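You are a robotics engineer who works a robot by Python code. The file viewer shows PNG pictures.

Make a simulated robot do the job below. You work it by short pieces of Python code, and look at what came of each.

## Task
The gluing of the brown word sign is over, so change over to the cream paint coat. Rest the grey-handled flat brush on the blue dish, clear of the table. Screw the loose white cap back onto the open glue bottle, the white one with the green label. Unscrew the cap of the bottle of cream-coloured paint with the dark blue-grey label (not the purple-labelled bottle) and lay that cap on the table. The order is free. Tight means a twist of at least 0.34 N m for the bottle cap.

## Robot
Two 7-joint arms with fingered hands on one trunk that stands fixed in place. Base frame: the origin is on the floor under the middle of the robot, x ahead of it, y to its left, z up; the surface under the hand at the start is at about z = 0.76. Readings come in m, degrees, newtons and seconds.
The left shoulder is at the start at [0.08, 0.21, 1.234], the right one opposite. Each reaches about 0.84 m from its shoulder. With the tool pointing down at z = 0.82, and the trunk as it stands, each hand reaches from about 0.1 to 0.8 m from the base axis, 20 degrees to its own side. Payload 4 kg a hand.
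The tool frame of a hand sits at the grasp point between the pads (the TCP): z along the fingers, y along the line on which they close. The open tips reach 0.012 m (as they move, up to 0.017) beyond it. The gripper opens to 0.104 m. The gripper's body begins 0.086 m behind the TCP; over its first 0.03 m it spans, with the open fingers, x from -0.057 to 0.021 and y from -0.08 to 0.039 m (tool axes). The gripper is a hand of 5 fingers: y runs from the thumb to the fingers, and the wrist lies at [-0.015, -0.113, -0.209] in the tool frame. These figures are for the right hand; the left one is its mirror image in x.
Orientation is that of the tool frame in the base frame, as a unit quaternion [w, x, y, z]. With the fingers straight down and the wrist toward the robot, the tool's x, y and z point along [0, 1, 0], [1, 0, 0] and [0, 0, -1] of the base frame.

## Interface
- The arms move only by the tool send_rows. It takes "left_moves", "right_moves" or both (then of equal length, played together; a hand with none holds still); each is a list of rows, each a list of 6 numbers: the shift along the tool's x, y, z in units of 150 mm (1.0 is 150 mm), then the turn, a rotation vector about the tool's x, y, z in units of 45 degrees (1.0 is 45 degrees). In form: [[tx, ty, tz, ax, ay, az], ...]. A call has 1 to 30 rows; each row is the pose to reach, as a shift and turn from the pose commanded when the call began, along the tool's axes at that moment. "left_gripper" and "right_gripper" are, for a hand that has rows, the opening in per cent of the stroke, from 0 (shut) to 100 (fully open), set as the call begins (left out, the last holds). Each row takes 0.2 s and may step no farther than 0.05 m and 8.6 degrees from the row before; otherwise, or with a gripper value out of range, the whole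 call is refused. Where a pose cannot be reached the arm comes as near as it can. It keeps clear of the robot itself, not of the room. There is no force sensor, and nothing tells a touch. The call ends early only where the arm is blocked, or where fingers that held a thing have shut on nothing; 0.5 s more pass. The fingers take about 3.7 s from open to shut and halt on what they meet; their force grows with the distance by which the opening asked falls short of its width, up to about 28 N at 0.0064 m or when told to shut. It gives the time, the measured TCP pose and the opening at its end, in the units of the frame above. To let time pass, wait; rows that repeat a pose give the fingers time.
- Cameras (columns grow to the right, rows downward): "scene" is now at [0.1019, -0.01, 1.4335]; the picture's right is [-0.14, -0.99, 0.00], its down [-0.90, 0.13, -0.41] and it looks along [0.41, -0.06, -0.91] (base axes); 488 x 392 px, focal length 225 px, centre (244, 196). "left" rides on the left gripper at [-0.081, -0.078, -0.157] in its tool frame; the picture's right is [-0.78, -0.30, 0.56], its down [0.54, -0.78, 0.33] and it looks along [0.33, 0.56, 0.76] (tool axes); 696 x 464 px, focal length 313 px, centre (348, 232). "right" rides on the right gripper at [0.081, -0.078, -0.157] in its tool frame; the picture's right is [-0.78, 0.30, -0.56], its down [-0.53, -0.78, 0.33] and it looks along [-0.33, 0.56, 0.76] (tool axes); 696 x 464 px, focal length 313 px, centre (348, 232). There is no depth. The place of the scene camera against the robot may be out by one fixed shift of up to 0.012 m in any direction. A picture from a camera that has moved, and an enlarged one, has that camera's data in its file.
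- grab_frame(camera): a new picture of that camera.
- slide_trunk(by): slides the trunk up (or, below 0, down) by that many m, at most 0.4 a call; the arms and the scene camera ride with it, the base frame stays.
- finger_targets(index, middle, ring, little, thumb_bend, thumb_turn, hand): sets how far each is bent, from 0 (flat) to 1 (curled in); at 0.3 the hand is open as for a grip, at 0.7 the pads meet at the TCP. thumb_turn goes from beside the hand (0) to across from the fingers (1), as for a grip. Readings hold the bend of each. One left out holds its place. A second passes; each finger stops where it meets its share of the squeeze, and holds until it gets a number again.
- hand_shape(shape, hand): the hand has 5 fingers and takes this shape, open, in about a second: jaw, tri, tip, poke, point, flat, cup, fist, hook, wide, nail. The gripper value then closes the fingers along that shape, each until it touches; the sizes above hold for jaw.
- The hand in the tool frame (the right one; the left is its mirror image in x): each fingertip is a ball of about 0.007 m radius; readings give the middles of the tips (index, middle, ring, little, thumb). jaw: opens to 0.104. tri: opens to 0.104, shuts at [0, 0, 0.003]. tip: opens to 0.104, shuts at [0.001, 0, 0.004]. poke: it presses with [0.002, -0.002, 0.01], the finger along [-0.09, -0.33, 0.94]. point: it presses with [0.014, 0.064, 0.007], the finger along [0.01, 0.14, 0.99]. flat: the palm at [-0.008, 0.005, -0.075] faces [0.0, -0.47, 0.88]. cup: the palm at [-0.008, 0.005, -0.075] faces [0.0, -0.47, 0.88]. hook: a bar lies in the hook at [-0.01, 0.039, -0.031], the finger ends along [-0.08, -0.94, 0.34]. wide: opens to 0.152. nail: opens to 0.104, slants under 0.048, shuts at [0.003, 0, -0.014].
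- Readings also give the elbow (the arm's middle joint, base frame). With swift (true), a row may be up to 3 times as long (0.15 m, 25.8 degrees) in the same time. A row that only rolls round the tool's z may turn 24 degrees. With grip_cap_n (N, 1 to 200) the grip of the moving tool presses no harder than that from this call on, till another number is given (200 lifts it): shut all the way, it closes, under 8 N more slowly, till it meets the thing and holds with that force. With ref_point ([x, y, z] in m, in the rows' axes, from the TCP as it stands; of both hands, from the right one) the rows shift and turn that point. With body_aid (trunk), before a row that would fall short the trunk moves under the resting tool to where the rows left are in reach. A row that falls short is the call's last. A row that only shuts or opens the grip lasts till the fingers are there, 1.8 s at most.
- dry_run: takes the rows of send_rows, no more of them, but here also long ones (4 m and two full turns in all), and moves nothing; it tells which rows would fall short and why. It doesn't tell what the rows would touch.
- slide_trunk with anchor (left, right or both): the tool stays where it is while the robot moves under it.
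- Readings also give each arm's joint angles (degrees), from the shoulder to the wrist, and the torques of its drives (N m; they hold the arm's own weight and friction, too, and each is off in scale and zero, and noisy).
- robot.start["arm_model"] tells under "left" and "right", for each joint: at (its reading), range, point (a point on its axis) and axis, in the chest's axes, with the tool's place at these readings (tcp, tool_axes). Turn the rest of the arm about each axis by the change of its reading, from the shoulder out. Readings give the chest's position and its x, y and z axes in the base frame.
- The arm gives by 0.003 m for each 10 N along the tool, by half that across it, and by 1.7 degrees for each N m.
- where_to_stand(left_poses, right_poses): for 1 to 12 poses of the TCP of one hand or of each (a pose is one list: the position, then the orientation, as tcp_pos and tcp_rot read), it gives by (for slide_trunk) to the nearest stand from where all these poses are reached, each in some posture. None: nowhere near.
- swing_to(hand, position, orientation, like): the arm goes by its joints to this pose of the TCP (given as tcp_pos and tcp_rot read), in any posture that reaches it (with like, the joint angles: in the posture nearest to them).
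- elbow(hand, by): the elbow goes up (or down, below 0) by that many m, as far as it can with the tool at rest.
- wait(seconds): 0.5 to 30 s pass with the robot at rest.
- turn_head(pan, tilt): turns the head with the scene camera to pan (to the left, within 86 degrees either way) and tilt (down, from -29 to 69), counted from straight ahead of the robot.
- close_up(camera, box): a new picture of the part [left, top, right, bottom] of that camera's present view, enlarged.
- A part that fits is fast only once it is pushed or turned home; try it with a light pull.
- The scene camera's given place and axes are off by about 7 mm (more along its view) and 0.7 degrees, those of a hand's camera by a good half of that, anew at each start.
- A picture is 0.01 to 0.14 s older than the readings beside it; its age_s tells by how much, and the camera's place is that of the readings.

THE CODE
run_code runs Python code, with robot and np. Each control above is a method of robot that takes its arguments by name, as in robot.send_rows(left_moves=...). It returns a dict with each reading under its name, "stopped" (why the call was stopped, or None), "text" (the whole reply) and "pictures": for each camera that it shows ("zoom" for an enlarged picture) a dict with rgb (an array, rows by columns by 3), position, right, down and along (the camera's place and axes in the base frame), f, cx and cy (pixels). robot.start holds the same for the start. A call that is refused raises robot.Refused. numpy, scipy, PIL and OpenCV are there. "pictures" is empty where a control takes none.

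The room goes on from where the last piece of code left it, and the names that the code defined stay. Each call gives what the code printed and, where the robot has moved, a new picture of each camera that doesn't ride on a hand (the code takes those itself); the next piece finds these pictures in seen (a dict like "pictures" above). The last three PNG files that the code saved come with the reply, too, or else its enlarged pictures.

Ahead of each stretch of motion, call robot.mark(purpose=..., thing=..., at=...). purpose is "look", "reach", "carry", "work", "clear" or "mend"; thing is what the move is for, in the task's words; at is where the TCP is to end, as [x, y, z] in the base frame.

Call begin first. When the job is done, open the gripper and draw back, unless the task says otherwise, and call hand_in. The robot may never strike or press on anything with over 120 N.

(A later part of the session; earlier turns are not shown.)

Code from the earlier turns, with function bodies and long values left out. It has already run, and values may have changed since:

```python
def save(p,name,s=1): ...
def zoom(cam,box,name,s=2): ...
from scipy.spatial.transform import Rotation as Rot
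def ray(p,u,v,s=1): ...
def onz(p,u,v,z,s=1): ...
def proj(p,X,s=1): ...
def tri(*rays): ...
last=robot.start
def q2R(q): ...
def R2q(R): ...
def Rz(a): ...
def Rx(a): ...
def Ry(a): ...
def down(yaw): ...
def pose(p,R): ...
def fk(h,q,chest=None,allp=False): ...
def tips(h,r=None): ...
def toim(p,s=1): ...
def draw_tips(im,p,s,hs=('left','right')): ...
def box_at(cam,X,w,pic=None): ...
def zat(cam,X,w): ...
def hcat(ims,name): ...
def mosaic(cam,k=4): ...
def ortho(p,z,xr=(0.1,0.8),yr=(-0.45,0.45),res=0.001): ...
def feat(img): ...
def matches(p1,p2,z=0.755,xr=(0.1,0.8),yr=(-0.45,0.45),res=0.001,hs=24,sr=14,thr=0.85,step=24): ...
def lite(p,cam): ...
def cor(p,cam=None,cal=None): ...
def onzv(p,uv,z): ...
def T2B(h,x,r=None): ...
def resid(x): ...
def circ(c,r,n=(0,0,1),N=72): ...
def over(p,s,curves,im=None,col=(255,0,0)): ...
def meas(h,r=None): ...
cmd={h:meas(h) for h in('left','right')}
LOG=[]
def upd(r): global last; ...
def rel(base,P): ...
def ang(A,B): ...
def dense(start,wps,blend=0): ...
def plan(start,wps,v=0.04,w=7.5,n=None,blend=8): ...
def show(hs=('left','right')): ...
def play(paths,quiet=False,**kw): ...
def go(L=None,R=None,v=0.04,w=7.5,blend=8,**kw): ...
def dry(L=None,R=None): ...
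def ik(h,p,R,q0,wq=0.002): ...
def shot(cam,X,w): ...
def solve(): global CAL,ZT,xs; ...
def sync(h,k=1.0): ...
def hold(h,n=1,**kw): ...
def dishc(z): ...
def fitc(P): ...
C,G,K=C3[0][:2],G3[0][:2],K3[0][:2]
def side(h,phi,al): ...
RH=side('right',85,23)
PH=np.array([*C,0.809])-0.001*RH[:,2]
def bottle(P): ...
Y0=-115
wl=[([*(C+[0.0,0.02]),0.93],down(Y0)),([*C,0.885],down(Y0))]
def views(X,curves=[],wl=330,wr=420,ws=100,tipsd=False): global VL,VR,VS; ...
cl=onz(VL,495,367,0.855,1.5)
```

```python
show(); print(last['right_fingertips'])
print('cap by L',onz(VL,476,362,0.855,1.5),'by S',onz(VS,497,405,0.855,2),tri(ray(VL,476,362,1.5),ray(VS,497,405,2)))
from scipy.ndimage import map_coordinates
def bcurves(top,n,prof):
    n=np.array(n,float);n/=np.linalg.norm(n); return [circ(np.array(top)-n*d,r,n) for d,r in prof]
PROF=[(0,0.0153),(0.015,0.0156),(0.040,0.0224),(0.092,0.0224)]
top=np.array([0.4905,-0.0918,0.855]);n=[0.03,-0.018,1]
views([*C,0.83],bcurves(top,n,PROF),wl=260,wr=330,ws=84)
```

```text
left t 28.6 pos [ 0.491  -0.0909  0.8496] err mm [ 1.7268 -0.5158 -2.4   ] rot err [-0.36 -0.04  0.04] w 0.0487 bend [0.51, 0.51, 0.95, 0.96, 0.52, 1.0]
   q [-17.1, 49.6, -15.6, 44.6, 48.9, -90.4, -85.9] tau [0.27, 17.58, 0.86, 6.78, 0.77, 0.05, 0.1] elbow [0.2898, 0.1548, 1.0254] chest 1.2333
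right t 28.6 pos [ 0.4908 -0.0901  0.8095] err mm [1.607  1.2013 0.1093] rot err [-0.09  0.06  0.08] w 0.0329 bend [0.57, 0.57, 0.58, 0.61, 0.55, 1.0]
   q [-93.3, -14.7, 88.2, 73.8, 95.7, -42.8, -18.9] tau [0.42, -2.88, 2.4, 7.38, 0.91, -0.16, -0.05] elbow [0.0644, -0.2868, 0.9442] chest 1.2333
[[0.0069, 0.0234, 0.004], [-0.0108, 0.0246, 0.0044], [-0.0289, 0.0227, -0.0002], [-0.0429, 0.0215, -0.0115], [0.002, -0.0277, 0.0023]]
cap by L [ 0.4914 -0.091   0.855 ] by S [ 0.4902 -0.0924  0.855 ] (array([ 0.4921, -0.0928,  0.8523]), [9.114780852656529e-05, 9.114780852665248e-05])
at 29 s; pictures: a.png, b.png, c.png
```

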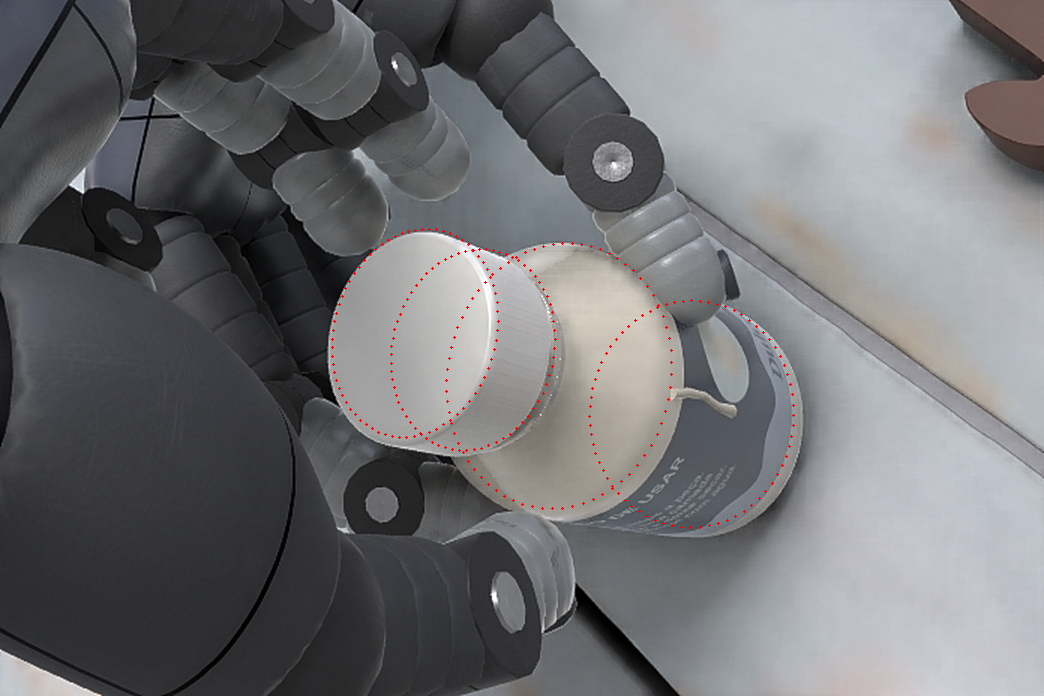

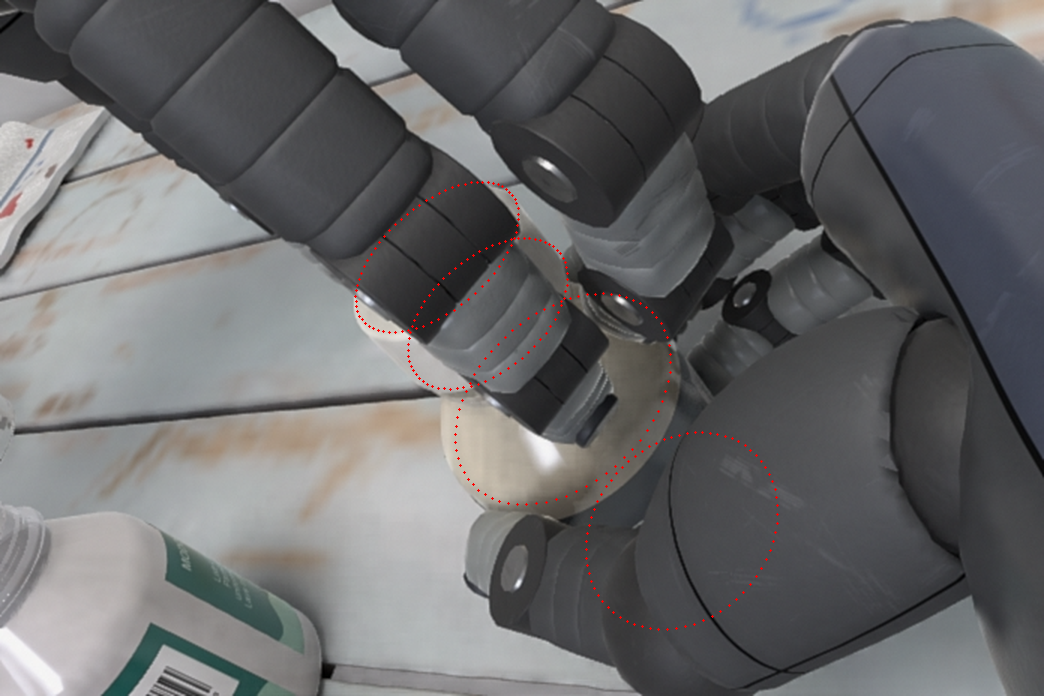

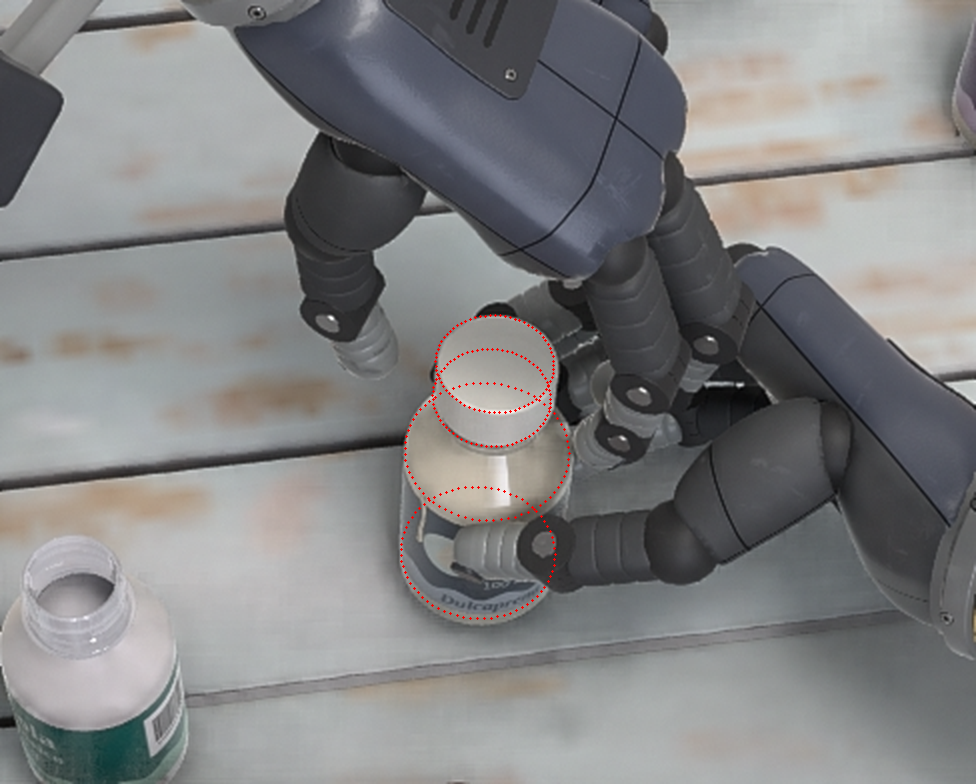

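```python
CC=np.array([0.4905,-0.0915,0.8515])
cmd['left']=(meas('left')[0],cmd['left'][1])
robot.mark(purpose='work',thing='cap of the bottle of cream-coloured paint',at=list(CC))
play({'left':[(CC,down(Y0))]*8},left_gripper=0,grip_cap_n=200)
print(last['left_fingertips'])
A0=shot('left',[*C,0.85],130)
NC=np.array([0.02,-0.012,1]);NC/=np.linalg.norm(NC)
def twist(h,angs,n,pitch=0.003,c=None):
    p,R=cmd[h]; c=p if c is None else c; out=[]
    for a in angs:
        Q=Rot.from_rotvec(n*np.radians(a)).as_matrix(); out.append((c+Q@(p-c)+n*pitch*a/360,Q@R))
    return out
play({'left':twist('left',[2,5,9,14,20,27,34,40],NC)})
print(last['left_fingertips']);show(['right'])
A1=shot('left',[*C,0.85],130)
views([*C,0.84],[],wl=260,wr=330,ws=120)
hcat([toim(A0),toim(A1)],'a.png')
```

```text
left t 30.7 pos [ 0.491  -0.0909  0.8527] err mm [0.5 0.6 1.2] rot err [-0.22  0.05  0.18] w 0.0219 bend [0.6, 0.62, 1.0, 1.0, 0.6, 1.0]
   q [-17.1, 49.7, -15.6, 44.9, 48.9, -90.7, -85.5] tau [0.39, 16.96, 0.66, 7.04, 0.74, -0.19, 0.15] elbow [0.2869, 0.1514, 1.0232] chest 1.2333
[[-0.0093, 0.0186, 0.0044], [0.0089, 0.0182, 0.0022], [0.0249, -0.0077, -0.0634], [0.0359, -0.0067, -0.0695], [-0.0003, -0.02, 0.0024]]
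left t 32.9 pos [ 0.4905 -0.0912  0.8529] err mm [-0.0067  0.304   1.0668] rot err [-0.54  0.11 -0.63] w 0.0183 bend [0.63, 0.61, 1.0, 1.0, 0.62, 1.0]
   q [-17.4, 34.3, -13.0, 70.0, 33.4, -77.2, -45.6] tau [2.34, 16.79, 1.68, 9.98, 0.0, 1.4, 0.23] elbow [0.2279, 0.1674, 0.9753] chest 1.2333
[[-0.0121, 0.0159, 0.0038], [0.0078, 0.0192, 0.0041], [0.0252, -0.0045, -0.0646], [0.0374, -0.0061, -0.0701], [0.007, -0.018, 0.0018]]
right t 32.9 pos [ 0.4902 -0.0906  0.8103] err mm [1.007  0.7013 0.9093] rot err [-0.02  0.03  0.84] w 0.0324 bend [0.56, 0.56, 0.57, 0.61, 0.55, 1.0]
   q [-94.8, -15.4, 89.0, 73.7, 96.3, -43.1, -18.6] tau [1.44, -5.07, 2.52, 6.02, 0.42, -0.08, -0.14] elbow [0.0669, -0.2901, 0.9446] chest 1.2333
at 33 s; pictures: scene, b.png, c.png, a.png
```

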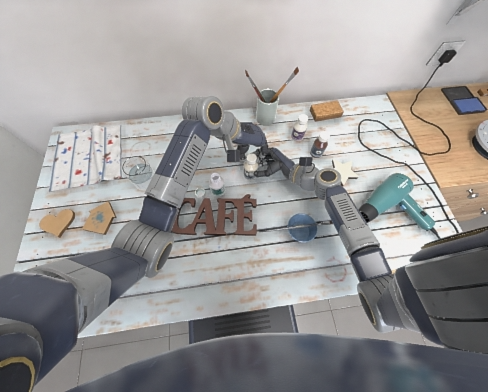

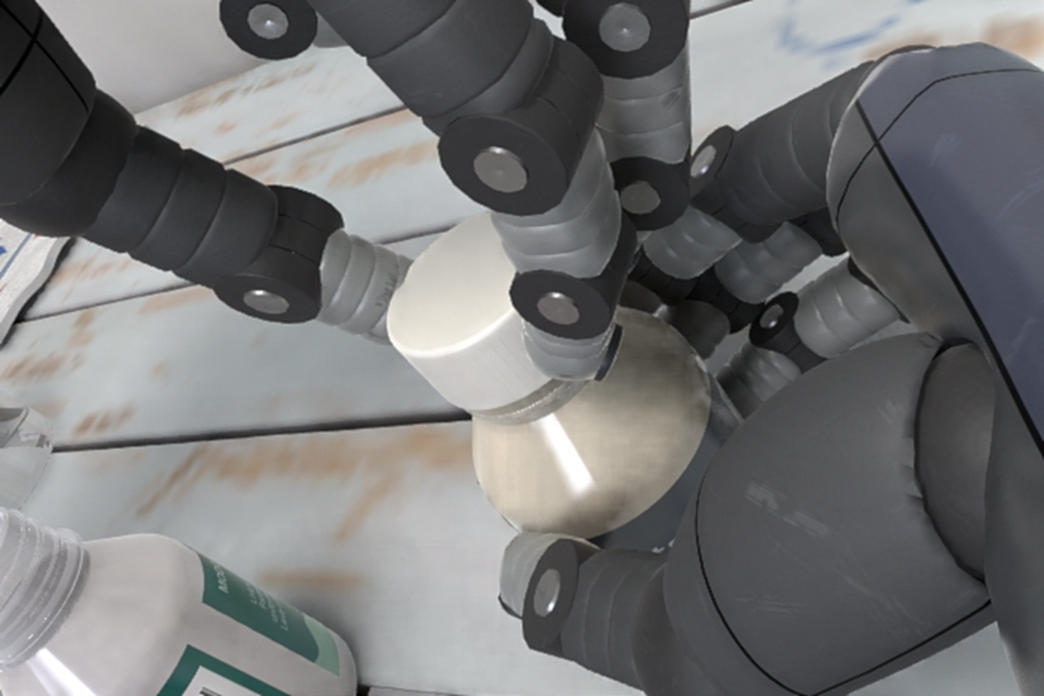

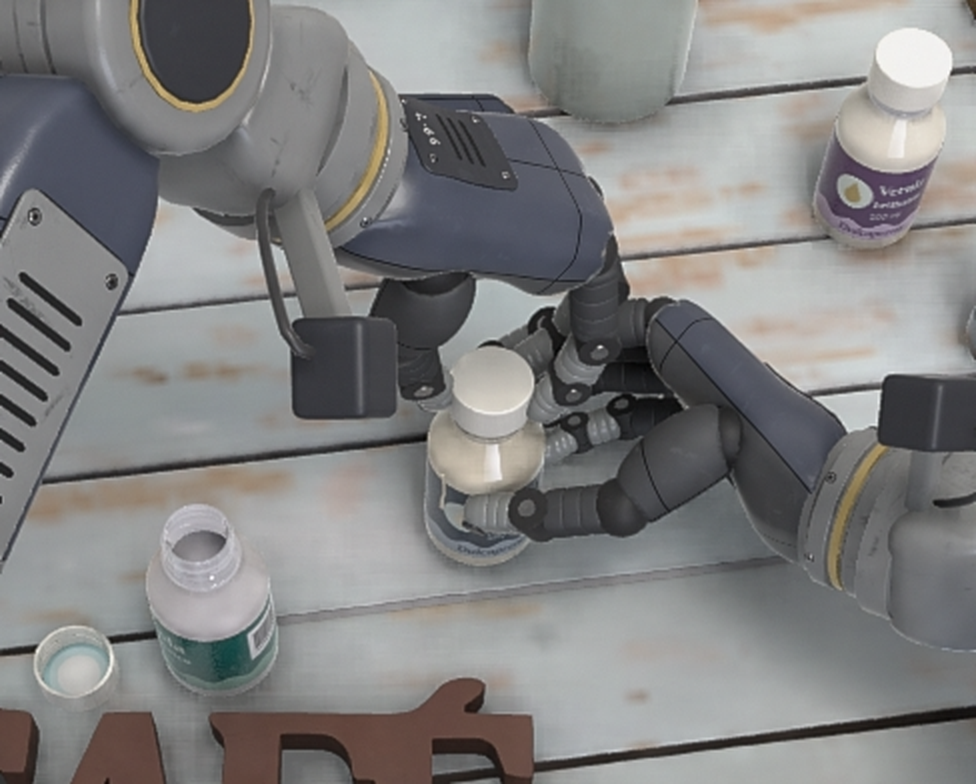

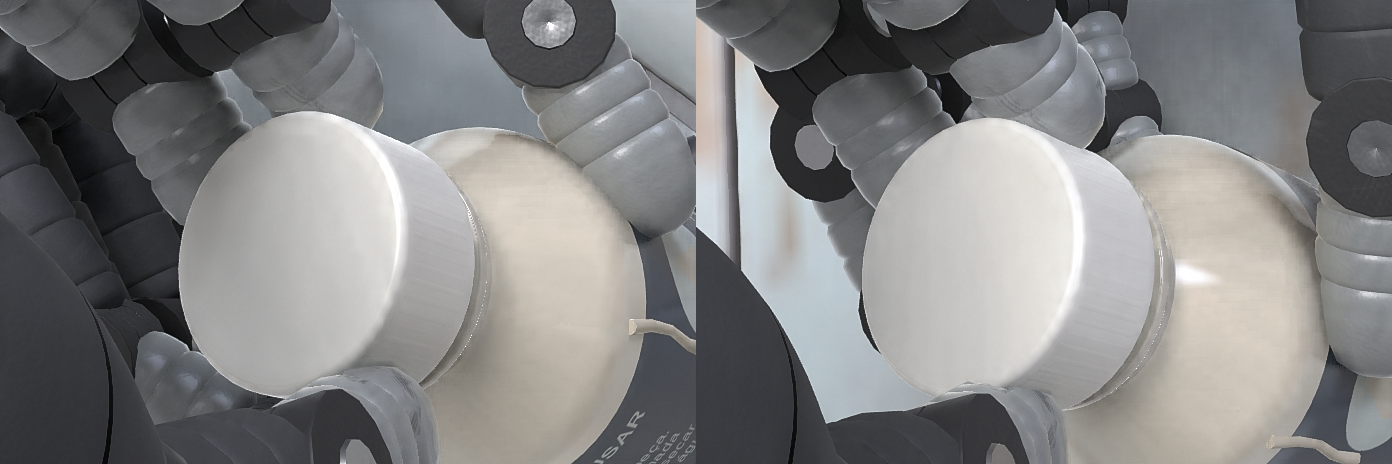

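```python
play({'left':twist('left',[4,9,14,18],NC)})
print(last['left_fingertips']);show(['right']);print(last['right_fingertips'])
A2=shot('left',[*C,0.85],130)
views([*C,0.84],[],wl=260,wr=330,ws=120)
hcat([toim(A1),toim(A2)],'a.png')
```

```text
left t 34.3 pos [ 0.4928 -0.0893  0.854 ] err mm [2.2903 2.2058 2.0168] rot err [-0.29 -0.14  0.11] w 0.0196 bend [0.59, 0.64, 1.0, 1.0, 0.6, 0.99]
   q [-20.4, 29.7, -12.7, 76.9, 20.3, -72.2, -24.0] tau [0.0, 14.26, -0.1, 7.65, 0.4, 0.79, 0.03] elbow [0.2066, 0.1705, 0.9623] chest 1.2334
[[-0.0097, 0.0202, 0.0042], [0.0099, 0.0166, 0.0035], [0.0252, -0.0045, -0.0646], [0.0374, -0.0061, -0.0701], [-0.0051, -0.0184, 0.0026]]
right t 34.3 pos [ 0.4909 -0.0912  0.8099] err mm [1.707  0.1013 0.5093] rot err [-0.16  0.08 -0.1 ] w 0.0324 bend [0.58, 0.57, 0.59, 0.61, 0.55, 1.0]
   q [-93.6, -14.8, 88.3, 73.8, 95.8, -42.6, -18.7] tau [0.19, -3.99, 1.95, 7.04, 0.47, -0.09, -0.1] elbow [0.065, -0.2874, 0.9429] chest 1.2334
[[0.0061, 0.0228, 0.0034], [-0.0112, 0.0238, 0.0029], [-0.0269, 0.0238, -0.0003], [-0.0429, 0.0215, -0.0115], [0.0006, -0.0279, 0.0028]]
at 34 s; pictures: scene, b.png, c.png, a.png
```

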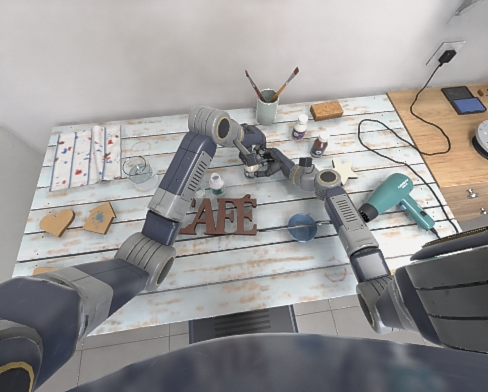

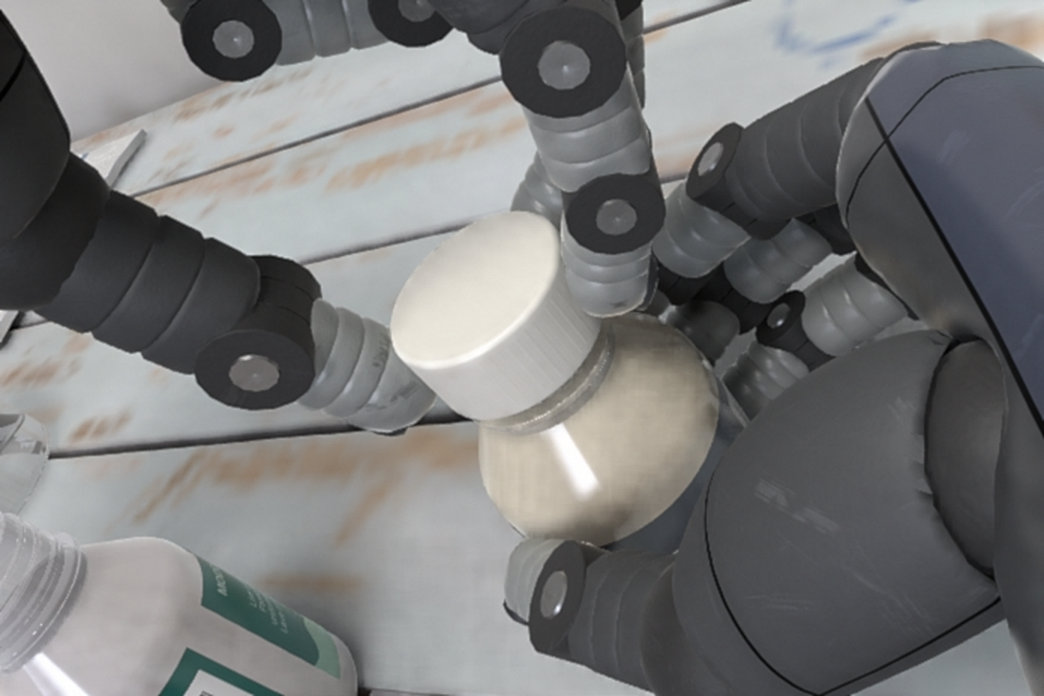

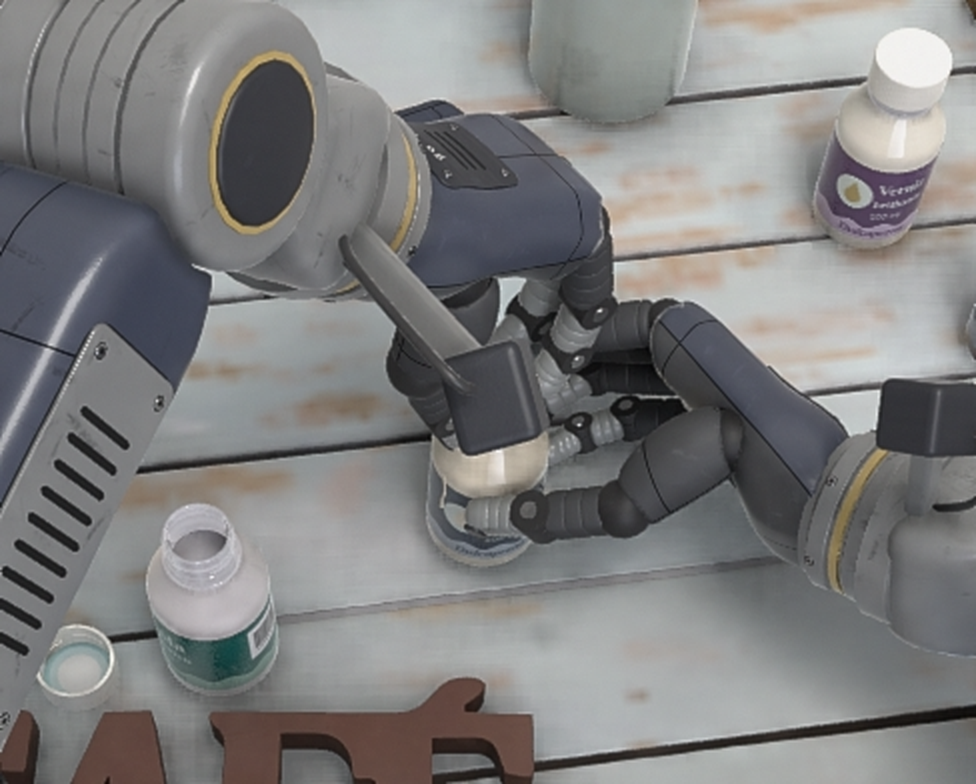

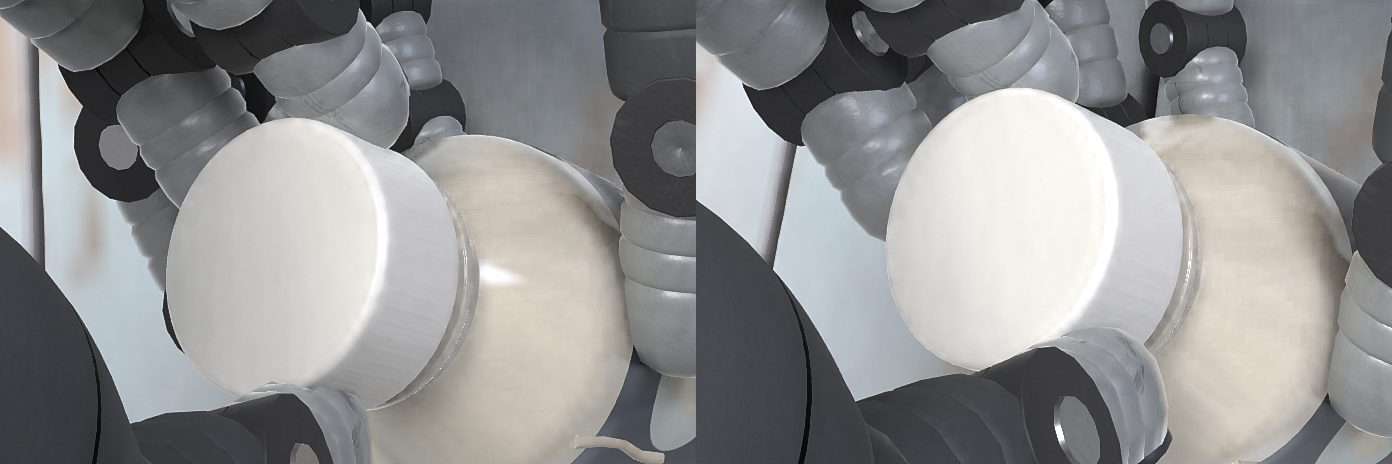

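```python
def ramp(tot,step=8.0):
    n=int(np.ceil(abs(tot)/step))+1; s=np.ones(n);s[0]=.5;s[-1]=.5; return np.cumsum(s)/s.sum()*tot
def shifted(path,d): return [(p+np.array(d)*min(1,(i+1)/3),R) for i,(p,R) in enumerate(path)]
pa=shifted(twist('left',ramp(82),NC),[-0.001,-0.001,-0.0005])
print(dry(L=pa))
play({'left':pa})
print(last['left_fingertips']);show(['right'])
views([*C,0.84],[],wl=260,wr=330,ws=200)
```

```text
every row is in reach
left fingertips at the last pose, as now bent (base frame): [[0.513, -0.091, 0.849], [0.501, -0.075, 0.851], [0.478, -0.072, 0.919], [0.472, -0.061, 0.925], [0.475, -0.103, 0.85]]
left t 37.2 pos [ 0.4892 -0.0901  0.8536] err mm [-0.3233  2.414   1.4337] rot err [0.02 0.01 0.27] w 0.02 bend [0.61, 0.65, 1.0, 1.0, 0.59, 1.0]
   q [-42.9, 38.1, -9.5, 64.1, -29.9, -93.7, 71.1] tau [0.45, 16.49, -0.91, 7.39, -1.0, 0.69, 0.12] elbow [0.2045, 0.0973, 0.9847] chest 1.2336
[[-0.0087, 0.0182, 0.0045], [0.0104, 0.0148, 0.003], [0.0252, -0.0045, -0.0646], [0.0374, -0.0061, -0.0701], [-0.0027, -0.0211, 0.0026]]
right t 37.2 pos [ 0.4909 -0.0912  0.8099] err mm [1.707  0.1013 0.5093] rot err [-0.09  0.06  0.08] w 0.0327 bend [0.57, 0.57, 0.58, 0.61, 0.55, 1.0]
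   q [-93.8, -14.9, 88.5, 73.8, 95.8, -42.7, -18.6] tau [0.73, -3.79, 1.98, 6.92, 0.59, -0.38, -0.12] elbow [0.0667, -0.2876, 0.9433] chest 1.2336
at 37 s; pictures: scene, a.png, b.png, c.png
```

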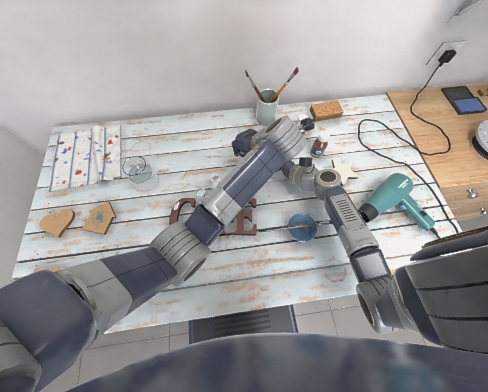

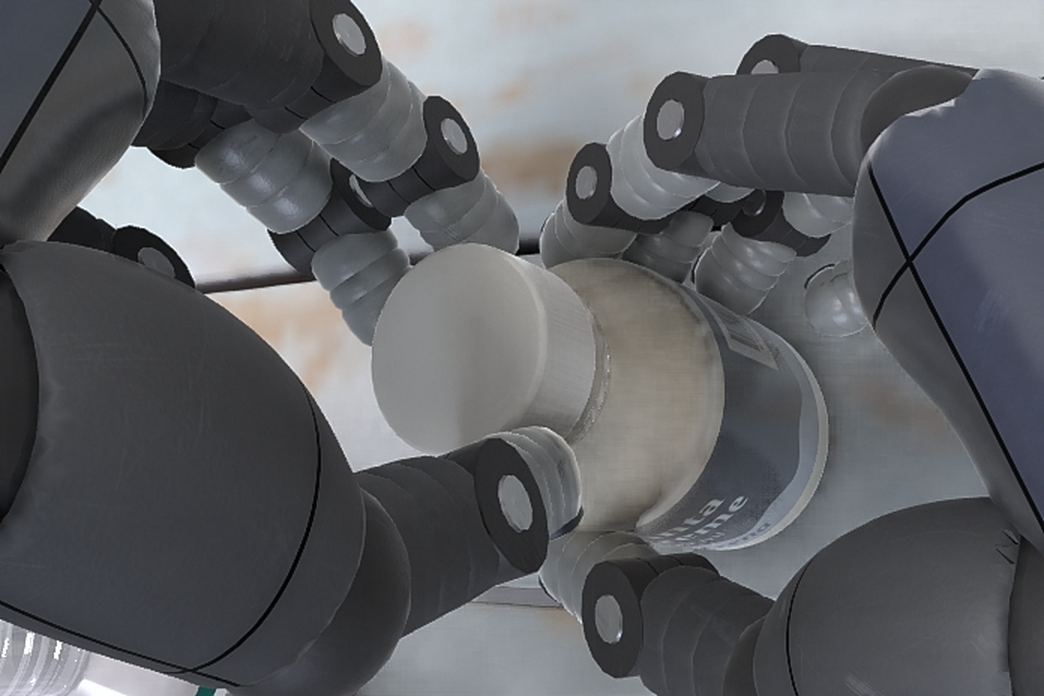

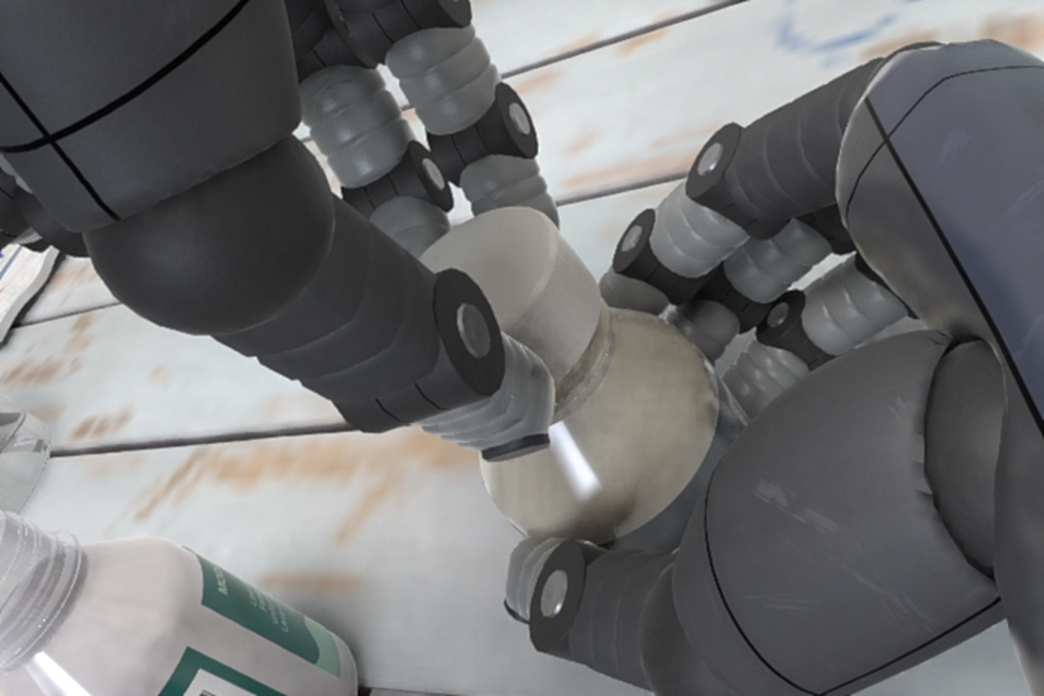

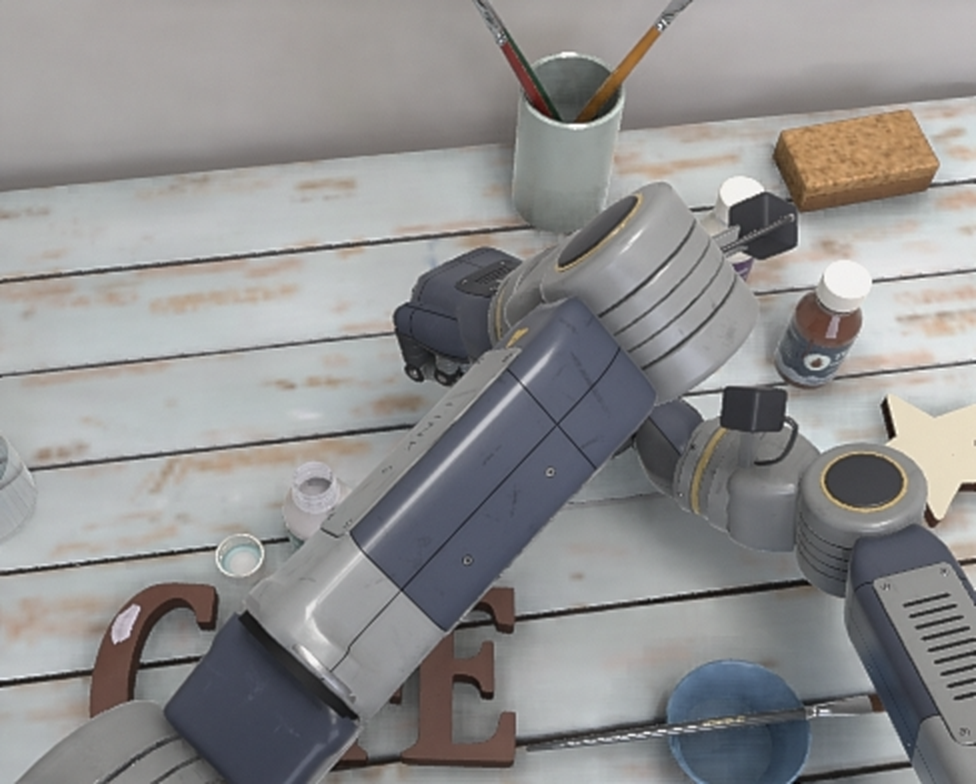

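```python
def tilted(n,yaw):
    n=np.array(n)/np.linalg.norm(n); ax=np.cross([0,0,1.],n); return Rot.from_rotvec(ax).as_matrix()@down(yaw)
def rollpath(p,n,y0,y1,step,dz=0):
    return [(np.array(p)+np.array(n)*dz*a/(y1-y0),tilted(n,y0+a)) for a in ramp(y1-y0,step)]
CC=np.array([0.4900,-0.0925,0.8520])
robot.mark(purpose='work',thing='cap of the bottle of cream-coloured paint',at=list(CC))
hold('left',1,left_gripper=44)
pa=[(CC,tilted(NC,20))]+rollpath(CC,NC,20,Y0,16)
try: play({'left':pa})
except robot.Refused as e: print(e)
B1=shot('right',[*C,0.85],130)
views([*C,0.84],bcurves([0.4905,-0.0918,0.856],NC,PROF[:2]),wl=260,wr=330,ws=84)
```

```text
left t 38.7 pos [ 0.4896 -0.0904  0.8541] err mm [0.0767 2.114  1.9337] rot err [0.02 0.01 0.08] w 0.0448 bend [0.52, 0.53, 0.96, 0.97, 0.53, 1.0]
   q [-42.9, 38.1, -9.6, 64.2, -29.9, -93.6, 71.0] tau [0.3, 14.77, -0.78, 7.52, -0.81, 0.3, 0.08] elbow [0.2045, 0.0973, 0.9847] chest 1.2336
left t 41.4 pos [ 0.4895 -0.09    0.8557] err mm [-0.5  2.5  3.7] rot err [-0.24 -0.19 -0.07] w 0.0448 bend [0.52, 0.53, 0.95, 0.96, 0.53, 1.0]
   q [-17.2, 50.9, -16.1, 43.5, 49.5, -91.4, -84.9] tau [0.54, 16.16, 0.96, 7.43, 0.63, 0.14, 0.12] elbow [0.2935, 0.1519, 1.0302] chest 1.2336
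at 41 s; pictures: scene, a.png, b.png, c.png
```

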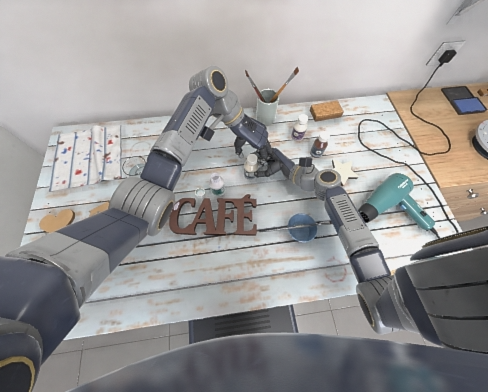

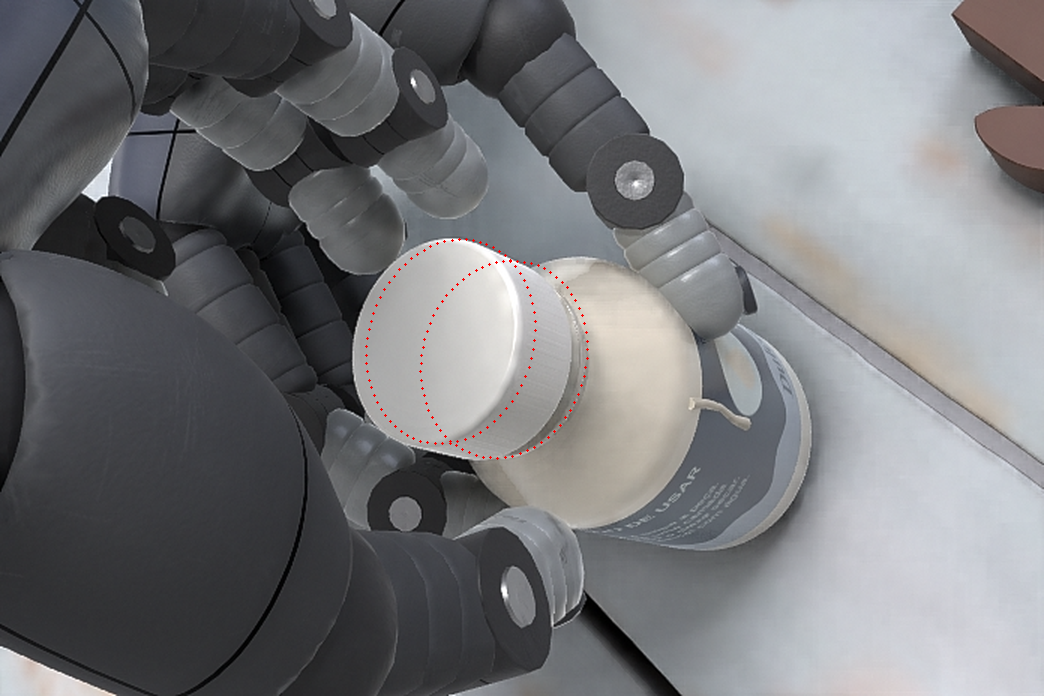

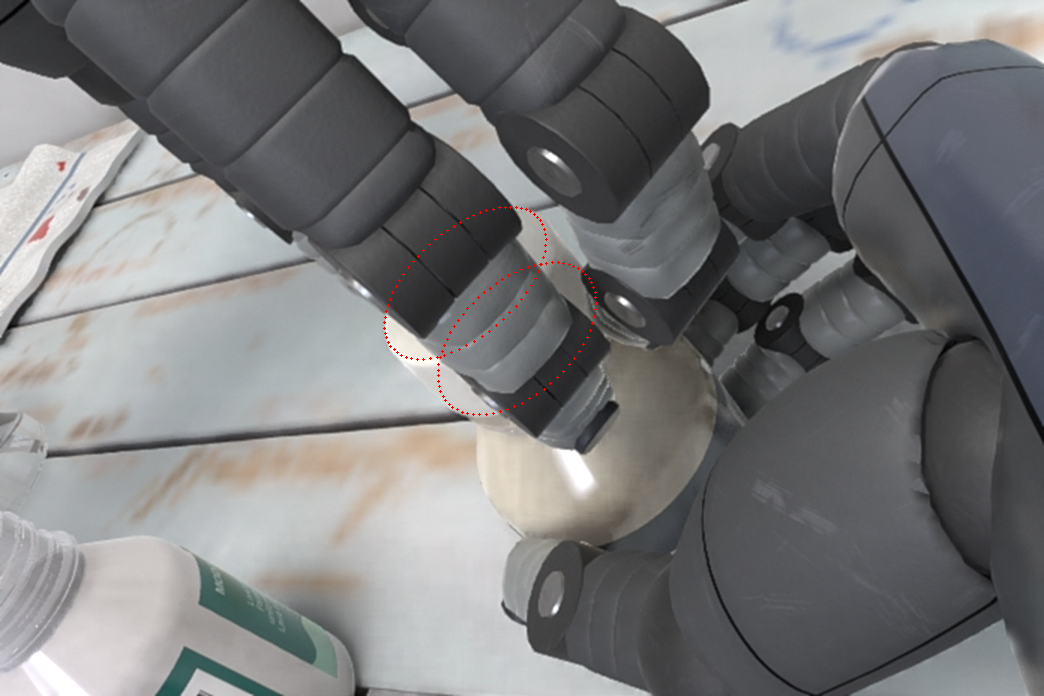

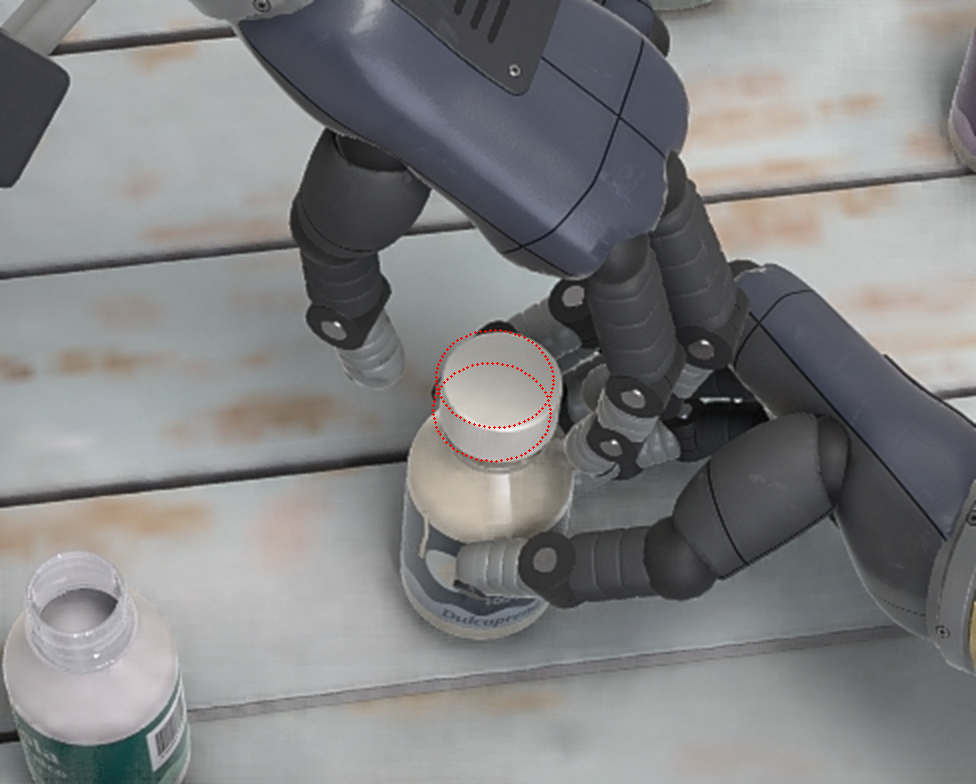

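```python
CC=np.array([0.4908,-0.0935,0.8512])
play({'left':[(CC,tilted(NC,Y0))]*4},left_gripper=0,grip_cap_n=15)
B0=shot('right',[*C,0.85],130)
play({'left':rollpath(CC,NC,Y0,25,12,dz=0.002)})
print(last['left_fingertips']);show(['right'])
views([*C,0.84],[],wl=200,wr=200,ws=200)
```

```text
left t 42.7 pos [ 0.4916 -0.0926  0.8525] err mm [0.8 0.9 1.3] rot err [-0.24 -0.19 -0.07] w 0.0242 bend [0.6, 0.61, 0.97, 0.97, 0.6, 1.0]
   q [-17.5, 51.3, -16.1, 42.4, 49.5, -90.9, -85.3] tau [0.79, 17.32, 0.82, 7.25, 0.53, 0.21, 0.02] elbow [0.2948, 0.1509, 1.0314] chest 1.2336
left t 45.7 pos [ 0.4908 -0.0927  0.8552] err mm [-0.04    0.824   2.0005] rot err [-0.29 -0.31 -0.09] w 0.0219 bend [0.61, 0.63, 1.0, 1.0, 0.62, 1.0]
   q [-42.1, 37.2, -10.3, 65.7, -29.2, -92.6, 71.6] tau [0.77, 15.88, -0.11, 6.86, -1.17, 0.67, 0.24] elbow [0.2064, 0.1019, 0.9812] chest 1.2336
[[-0.0093, 0.0178, 0.0045], [0.0087, 0.0169, 0.0035], [0.0262, -0.0046, -0.0658], [0.0377, -0.0058, -0.0706], [0.0008, -0.0206, 0.0033]]
right t 45.7 pos [ 0.4907 -0.0915  0.8095] err mm [ 1.507  -0.1987  0.1093] rot err [-0.15  0.13  0.12] w 0.0327 bend [0.57, 0.57, 0.58, 0.61, 0.55, 1.0]
   q [-94.1, -15.0, 88.6, 73.8, 95.8, -42.6, -18.4] tau [-0.06, -2.95, 1.16, 6.59, 0.44, -0.7, -0.2] elbow [0.0665, -0.2909, 0.9462] chest 1.2336
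at 46 s; pictures: scene, a.png, b.png, c.png
```

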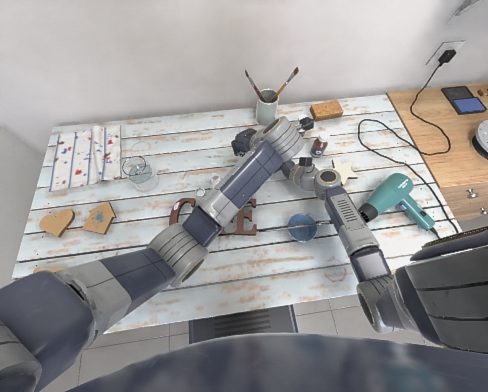

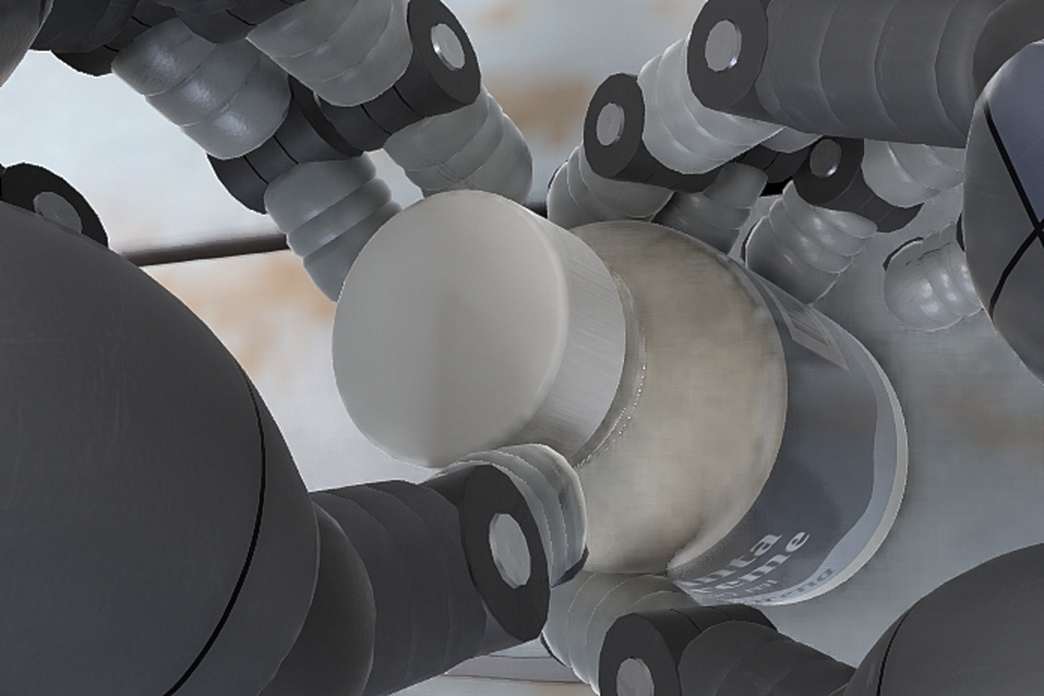

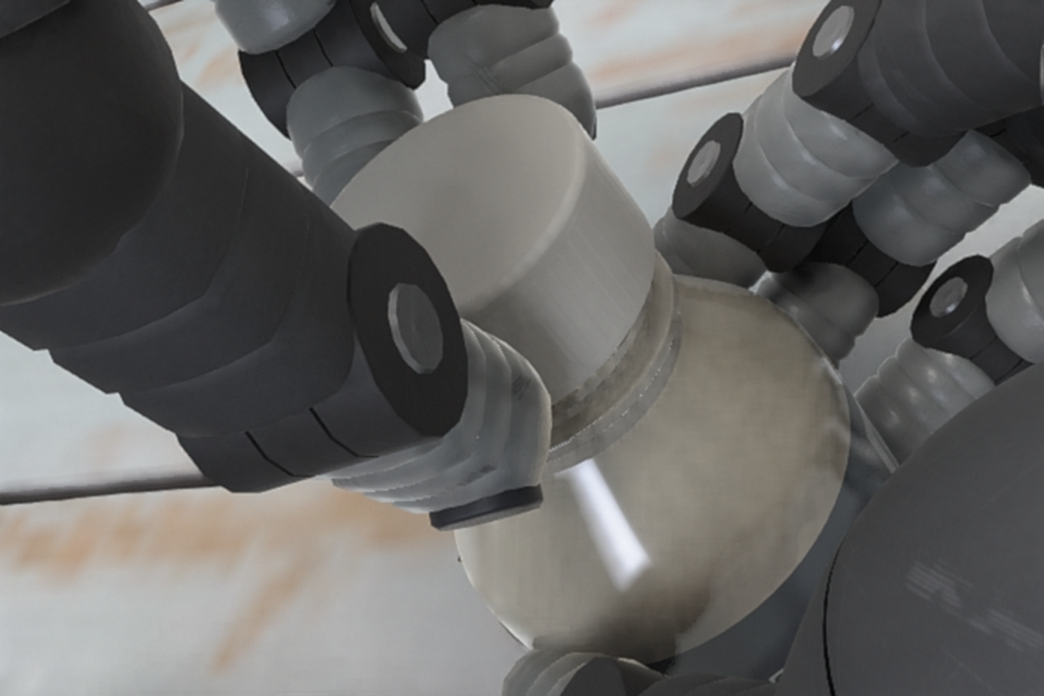

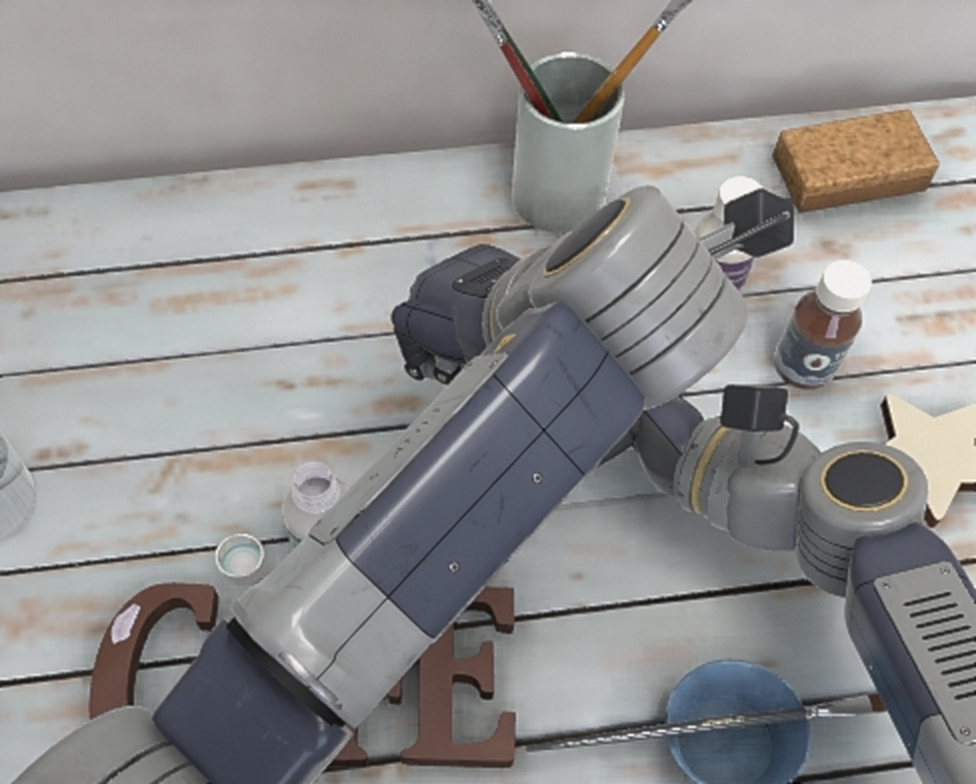

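```python
V2=VR
hold('left',1,left_gripper=44)
CC=cmd['left'][0]-[0,0,0.001]
play({'left':rollpath(cmd['left'][0],NC,25,Y0,16,dz=-0.0012)},quiet=True)
hold('left',2,left_gripper=0)
play({'left':rollpath(cmd['left'][0],NC,Y0,25,12,dz=0.0035)})
print(last['left_fingertips']);show(['right'])
views([*C,0.84],[],wl=200,wr=200,ws=200)
hcat([toim(V2),toim(VR)],'c.png')
```

```text
left t 47.2 pos [ 0.4914 -0.091   0.8538] err mm [0.56   2.524  0.6005] rot err [-0.27 -0.06 -0.09] w 0.0461 bend [0.52, 0.52, 0.97, 0.98, 0.52, 1.0]
   q [-41.9, 37.3, -10.2, 65.5, -29.0, -92.6, 71.3] tau [0.26, 14.63, -0.74, 7.25, -0.76, 0.32, 0.08] elbow [0.2037, 0.1029, 0.9846] chest 1.2336
left t 51.6 pos [ 0.4913 -0.0914  0.8534] err mm [0.484  2.1096 1.4002] rot err [-0.03  0.23  0.16] w 0.0216 bend [0.6, 0.62, 0.99, 1.0, 0.61, 1.0]
   q [-17.2, 51.6, -16.9, 42.2, 50.2, -91.0, -84.9] tau [1.19, 17.66, 0.94, 7.1, 0.31, 0.32, -0.02] elbow [0.2949, 0.15, 1.0321] chest 1.2336
left t 54.6 pos [ 0.4922 -0.094   0.8556] err mm [ 1.314  -0.4484  0.1012] rot err [-0.2   0.04 -0.09] w 0.0216 bend [0.61, 0.63, 1.0, 1.0, 0.6, 1.0]
   q [-41.6, 37.5, -11.1, 65.6, -28.6, -93.1, 71.5] tau [0.75, 17.05, -0.3, 7.99, -1.44, 0.59, 0.19] elbow [0.2078, 0.1022, 0.9857] chest 1.2336
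[[-0.0094, 0.0179, 0.0045], [0.0094, 0.0169, 0.0022], [0.0257, -0.0048, -0.0646], [0.0363, -0.0057, -0.0696], [-0.0001, -0.0227, 0.0028]]
right t 54.6 pos [ 0.4898 -0.0904  0.8104] err mm [0.607  0.9013 1.0093] rot err [-0.2   0.17  0.06] w 0.0328 bend [0.57, 0.57, 0.58, 0.61, 0.55, 1.0]
   q [-93.9, -15.0, 88.5, 73.8, 95.7, -42.6, -18.4] tau [0.38, -3.1, 1.75, 6.46, 0.33, -0.4, -0.2] elbow [0.0639, -0.2913, 0.9421] chest 1.2336
at 55 s; pictures: scene, a.png, b.png, c.png
```

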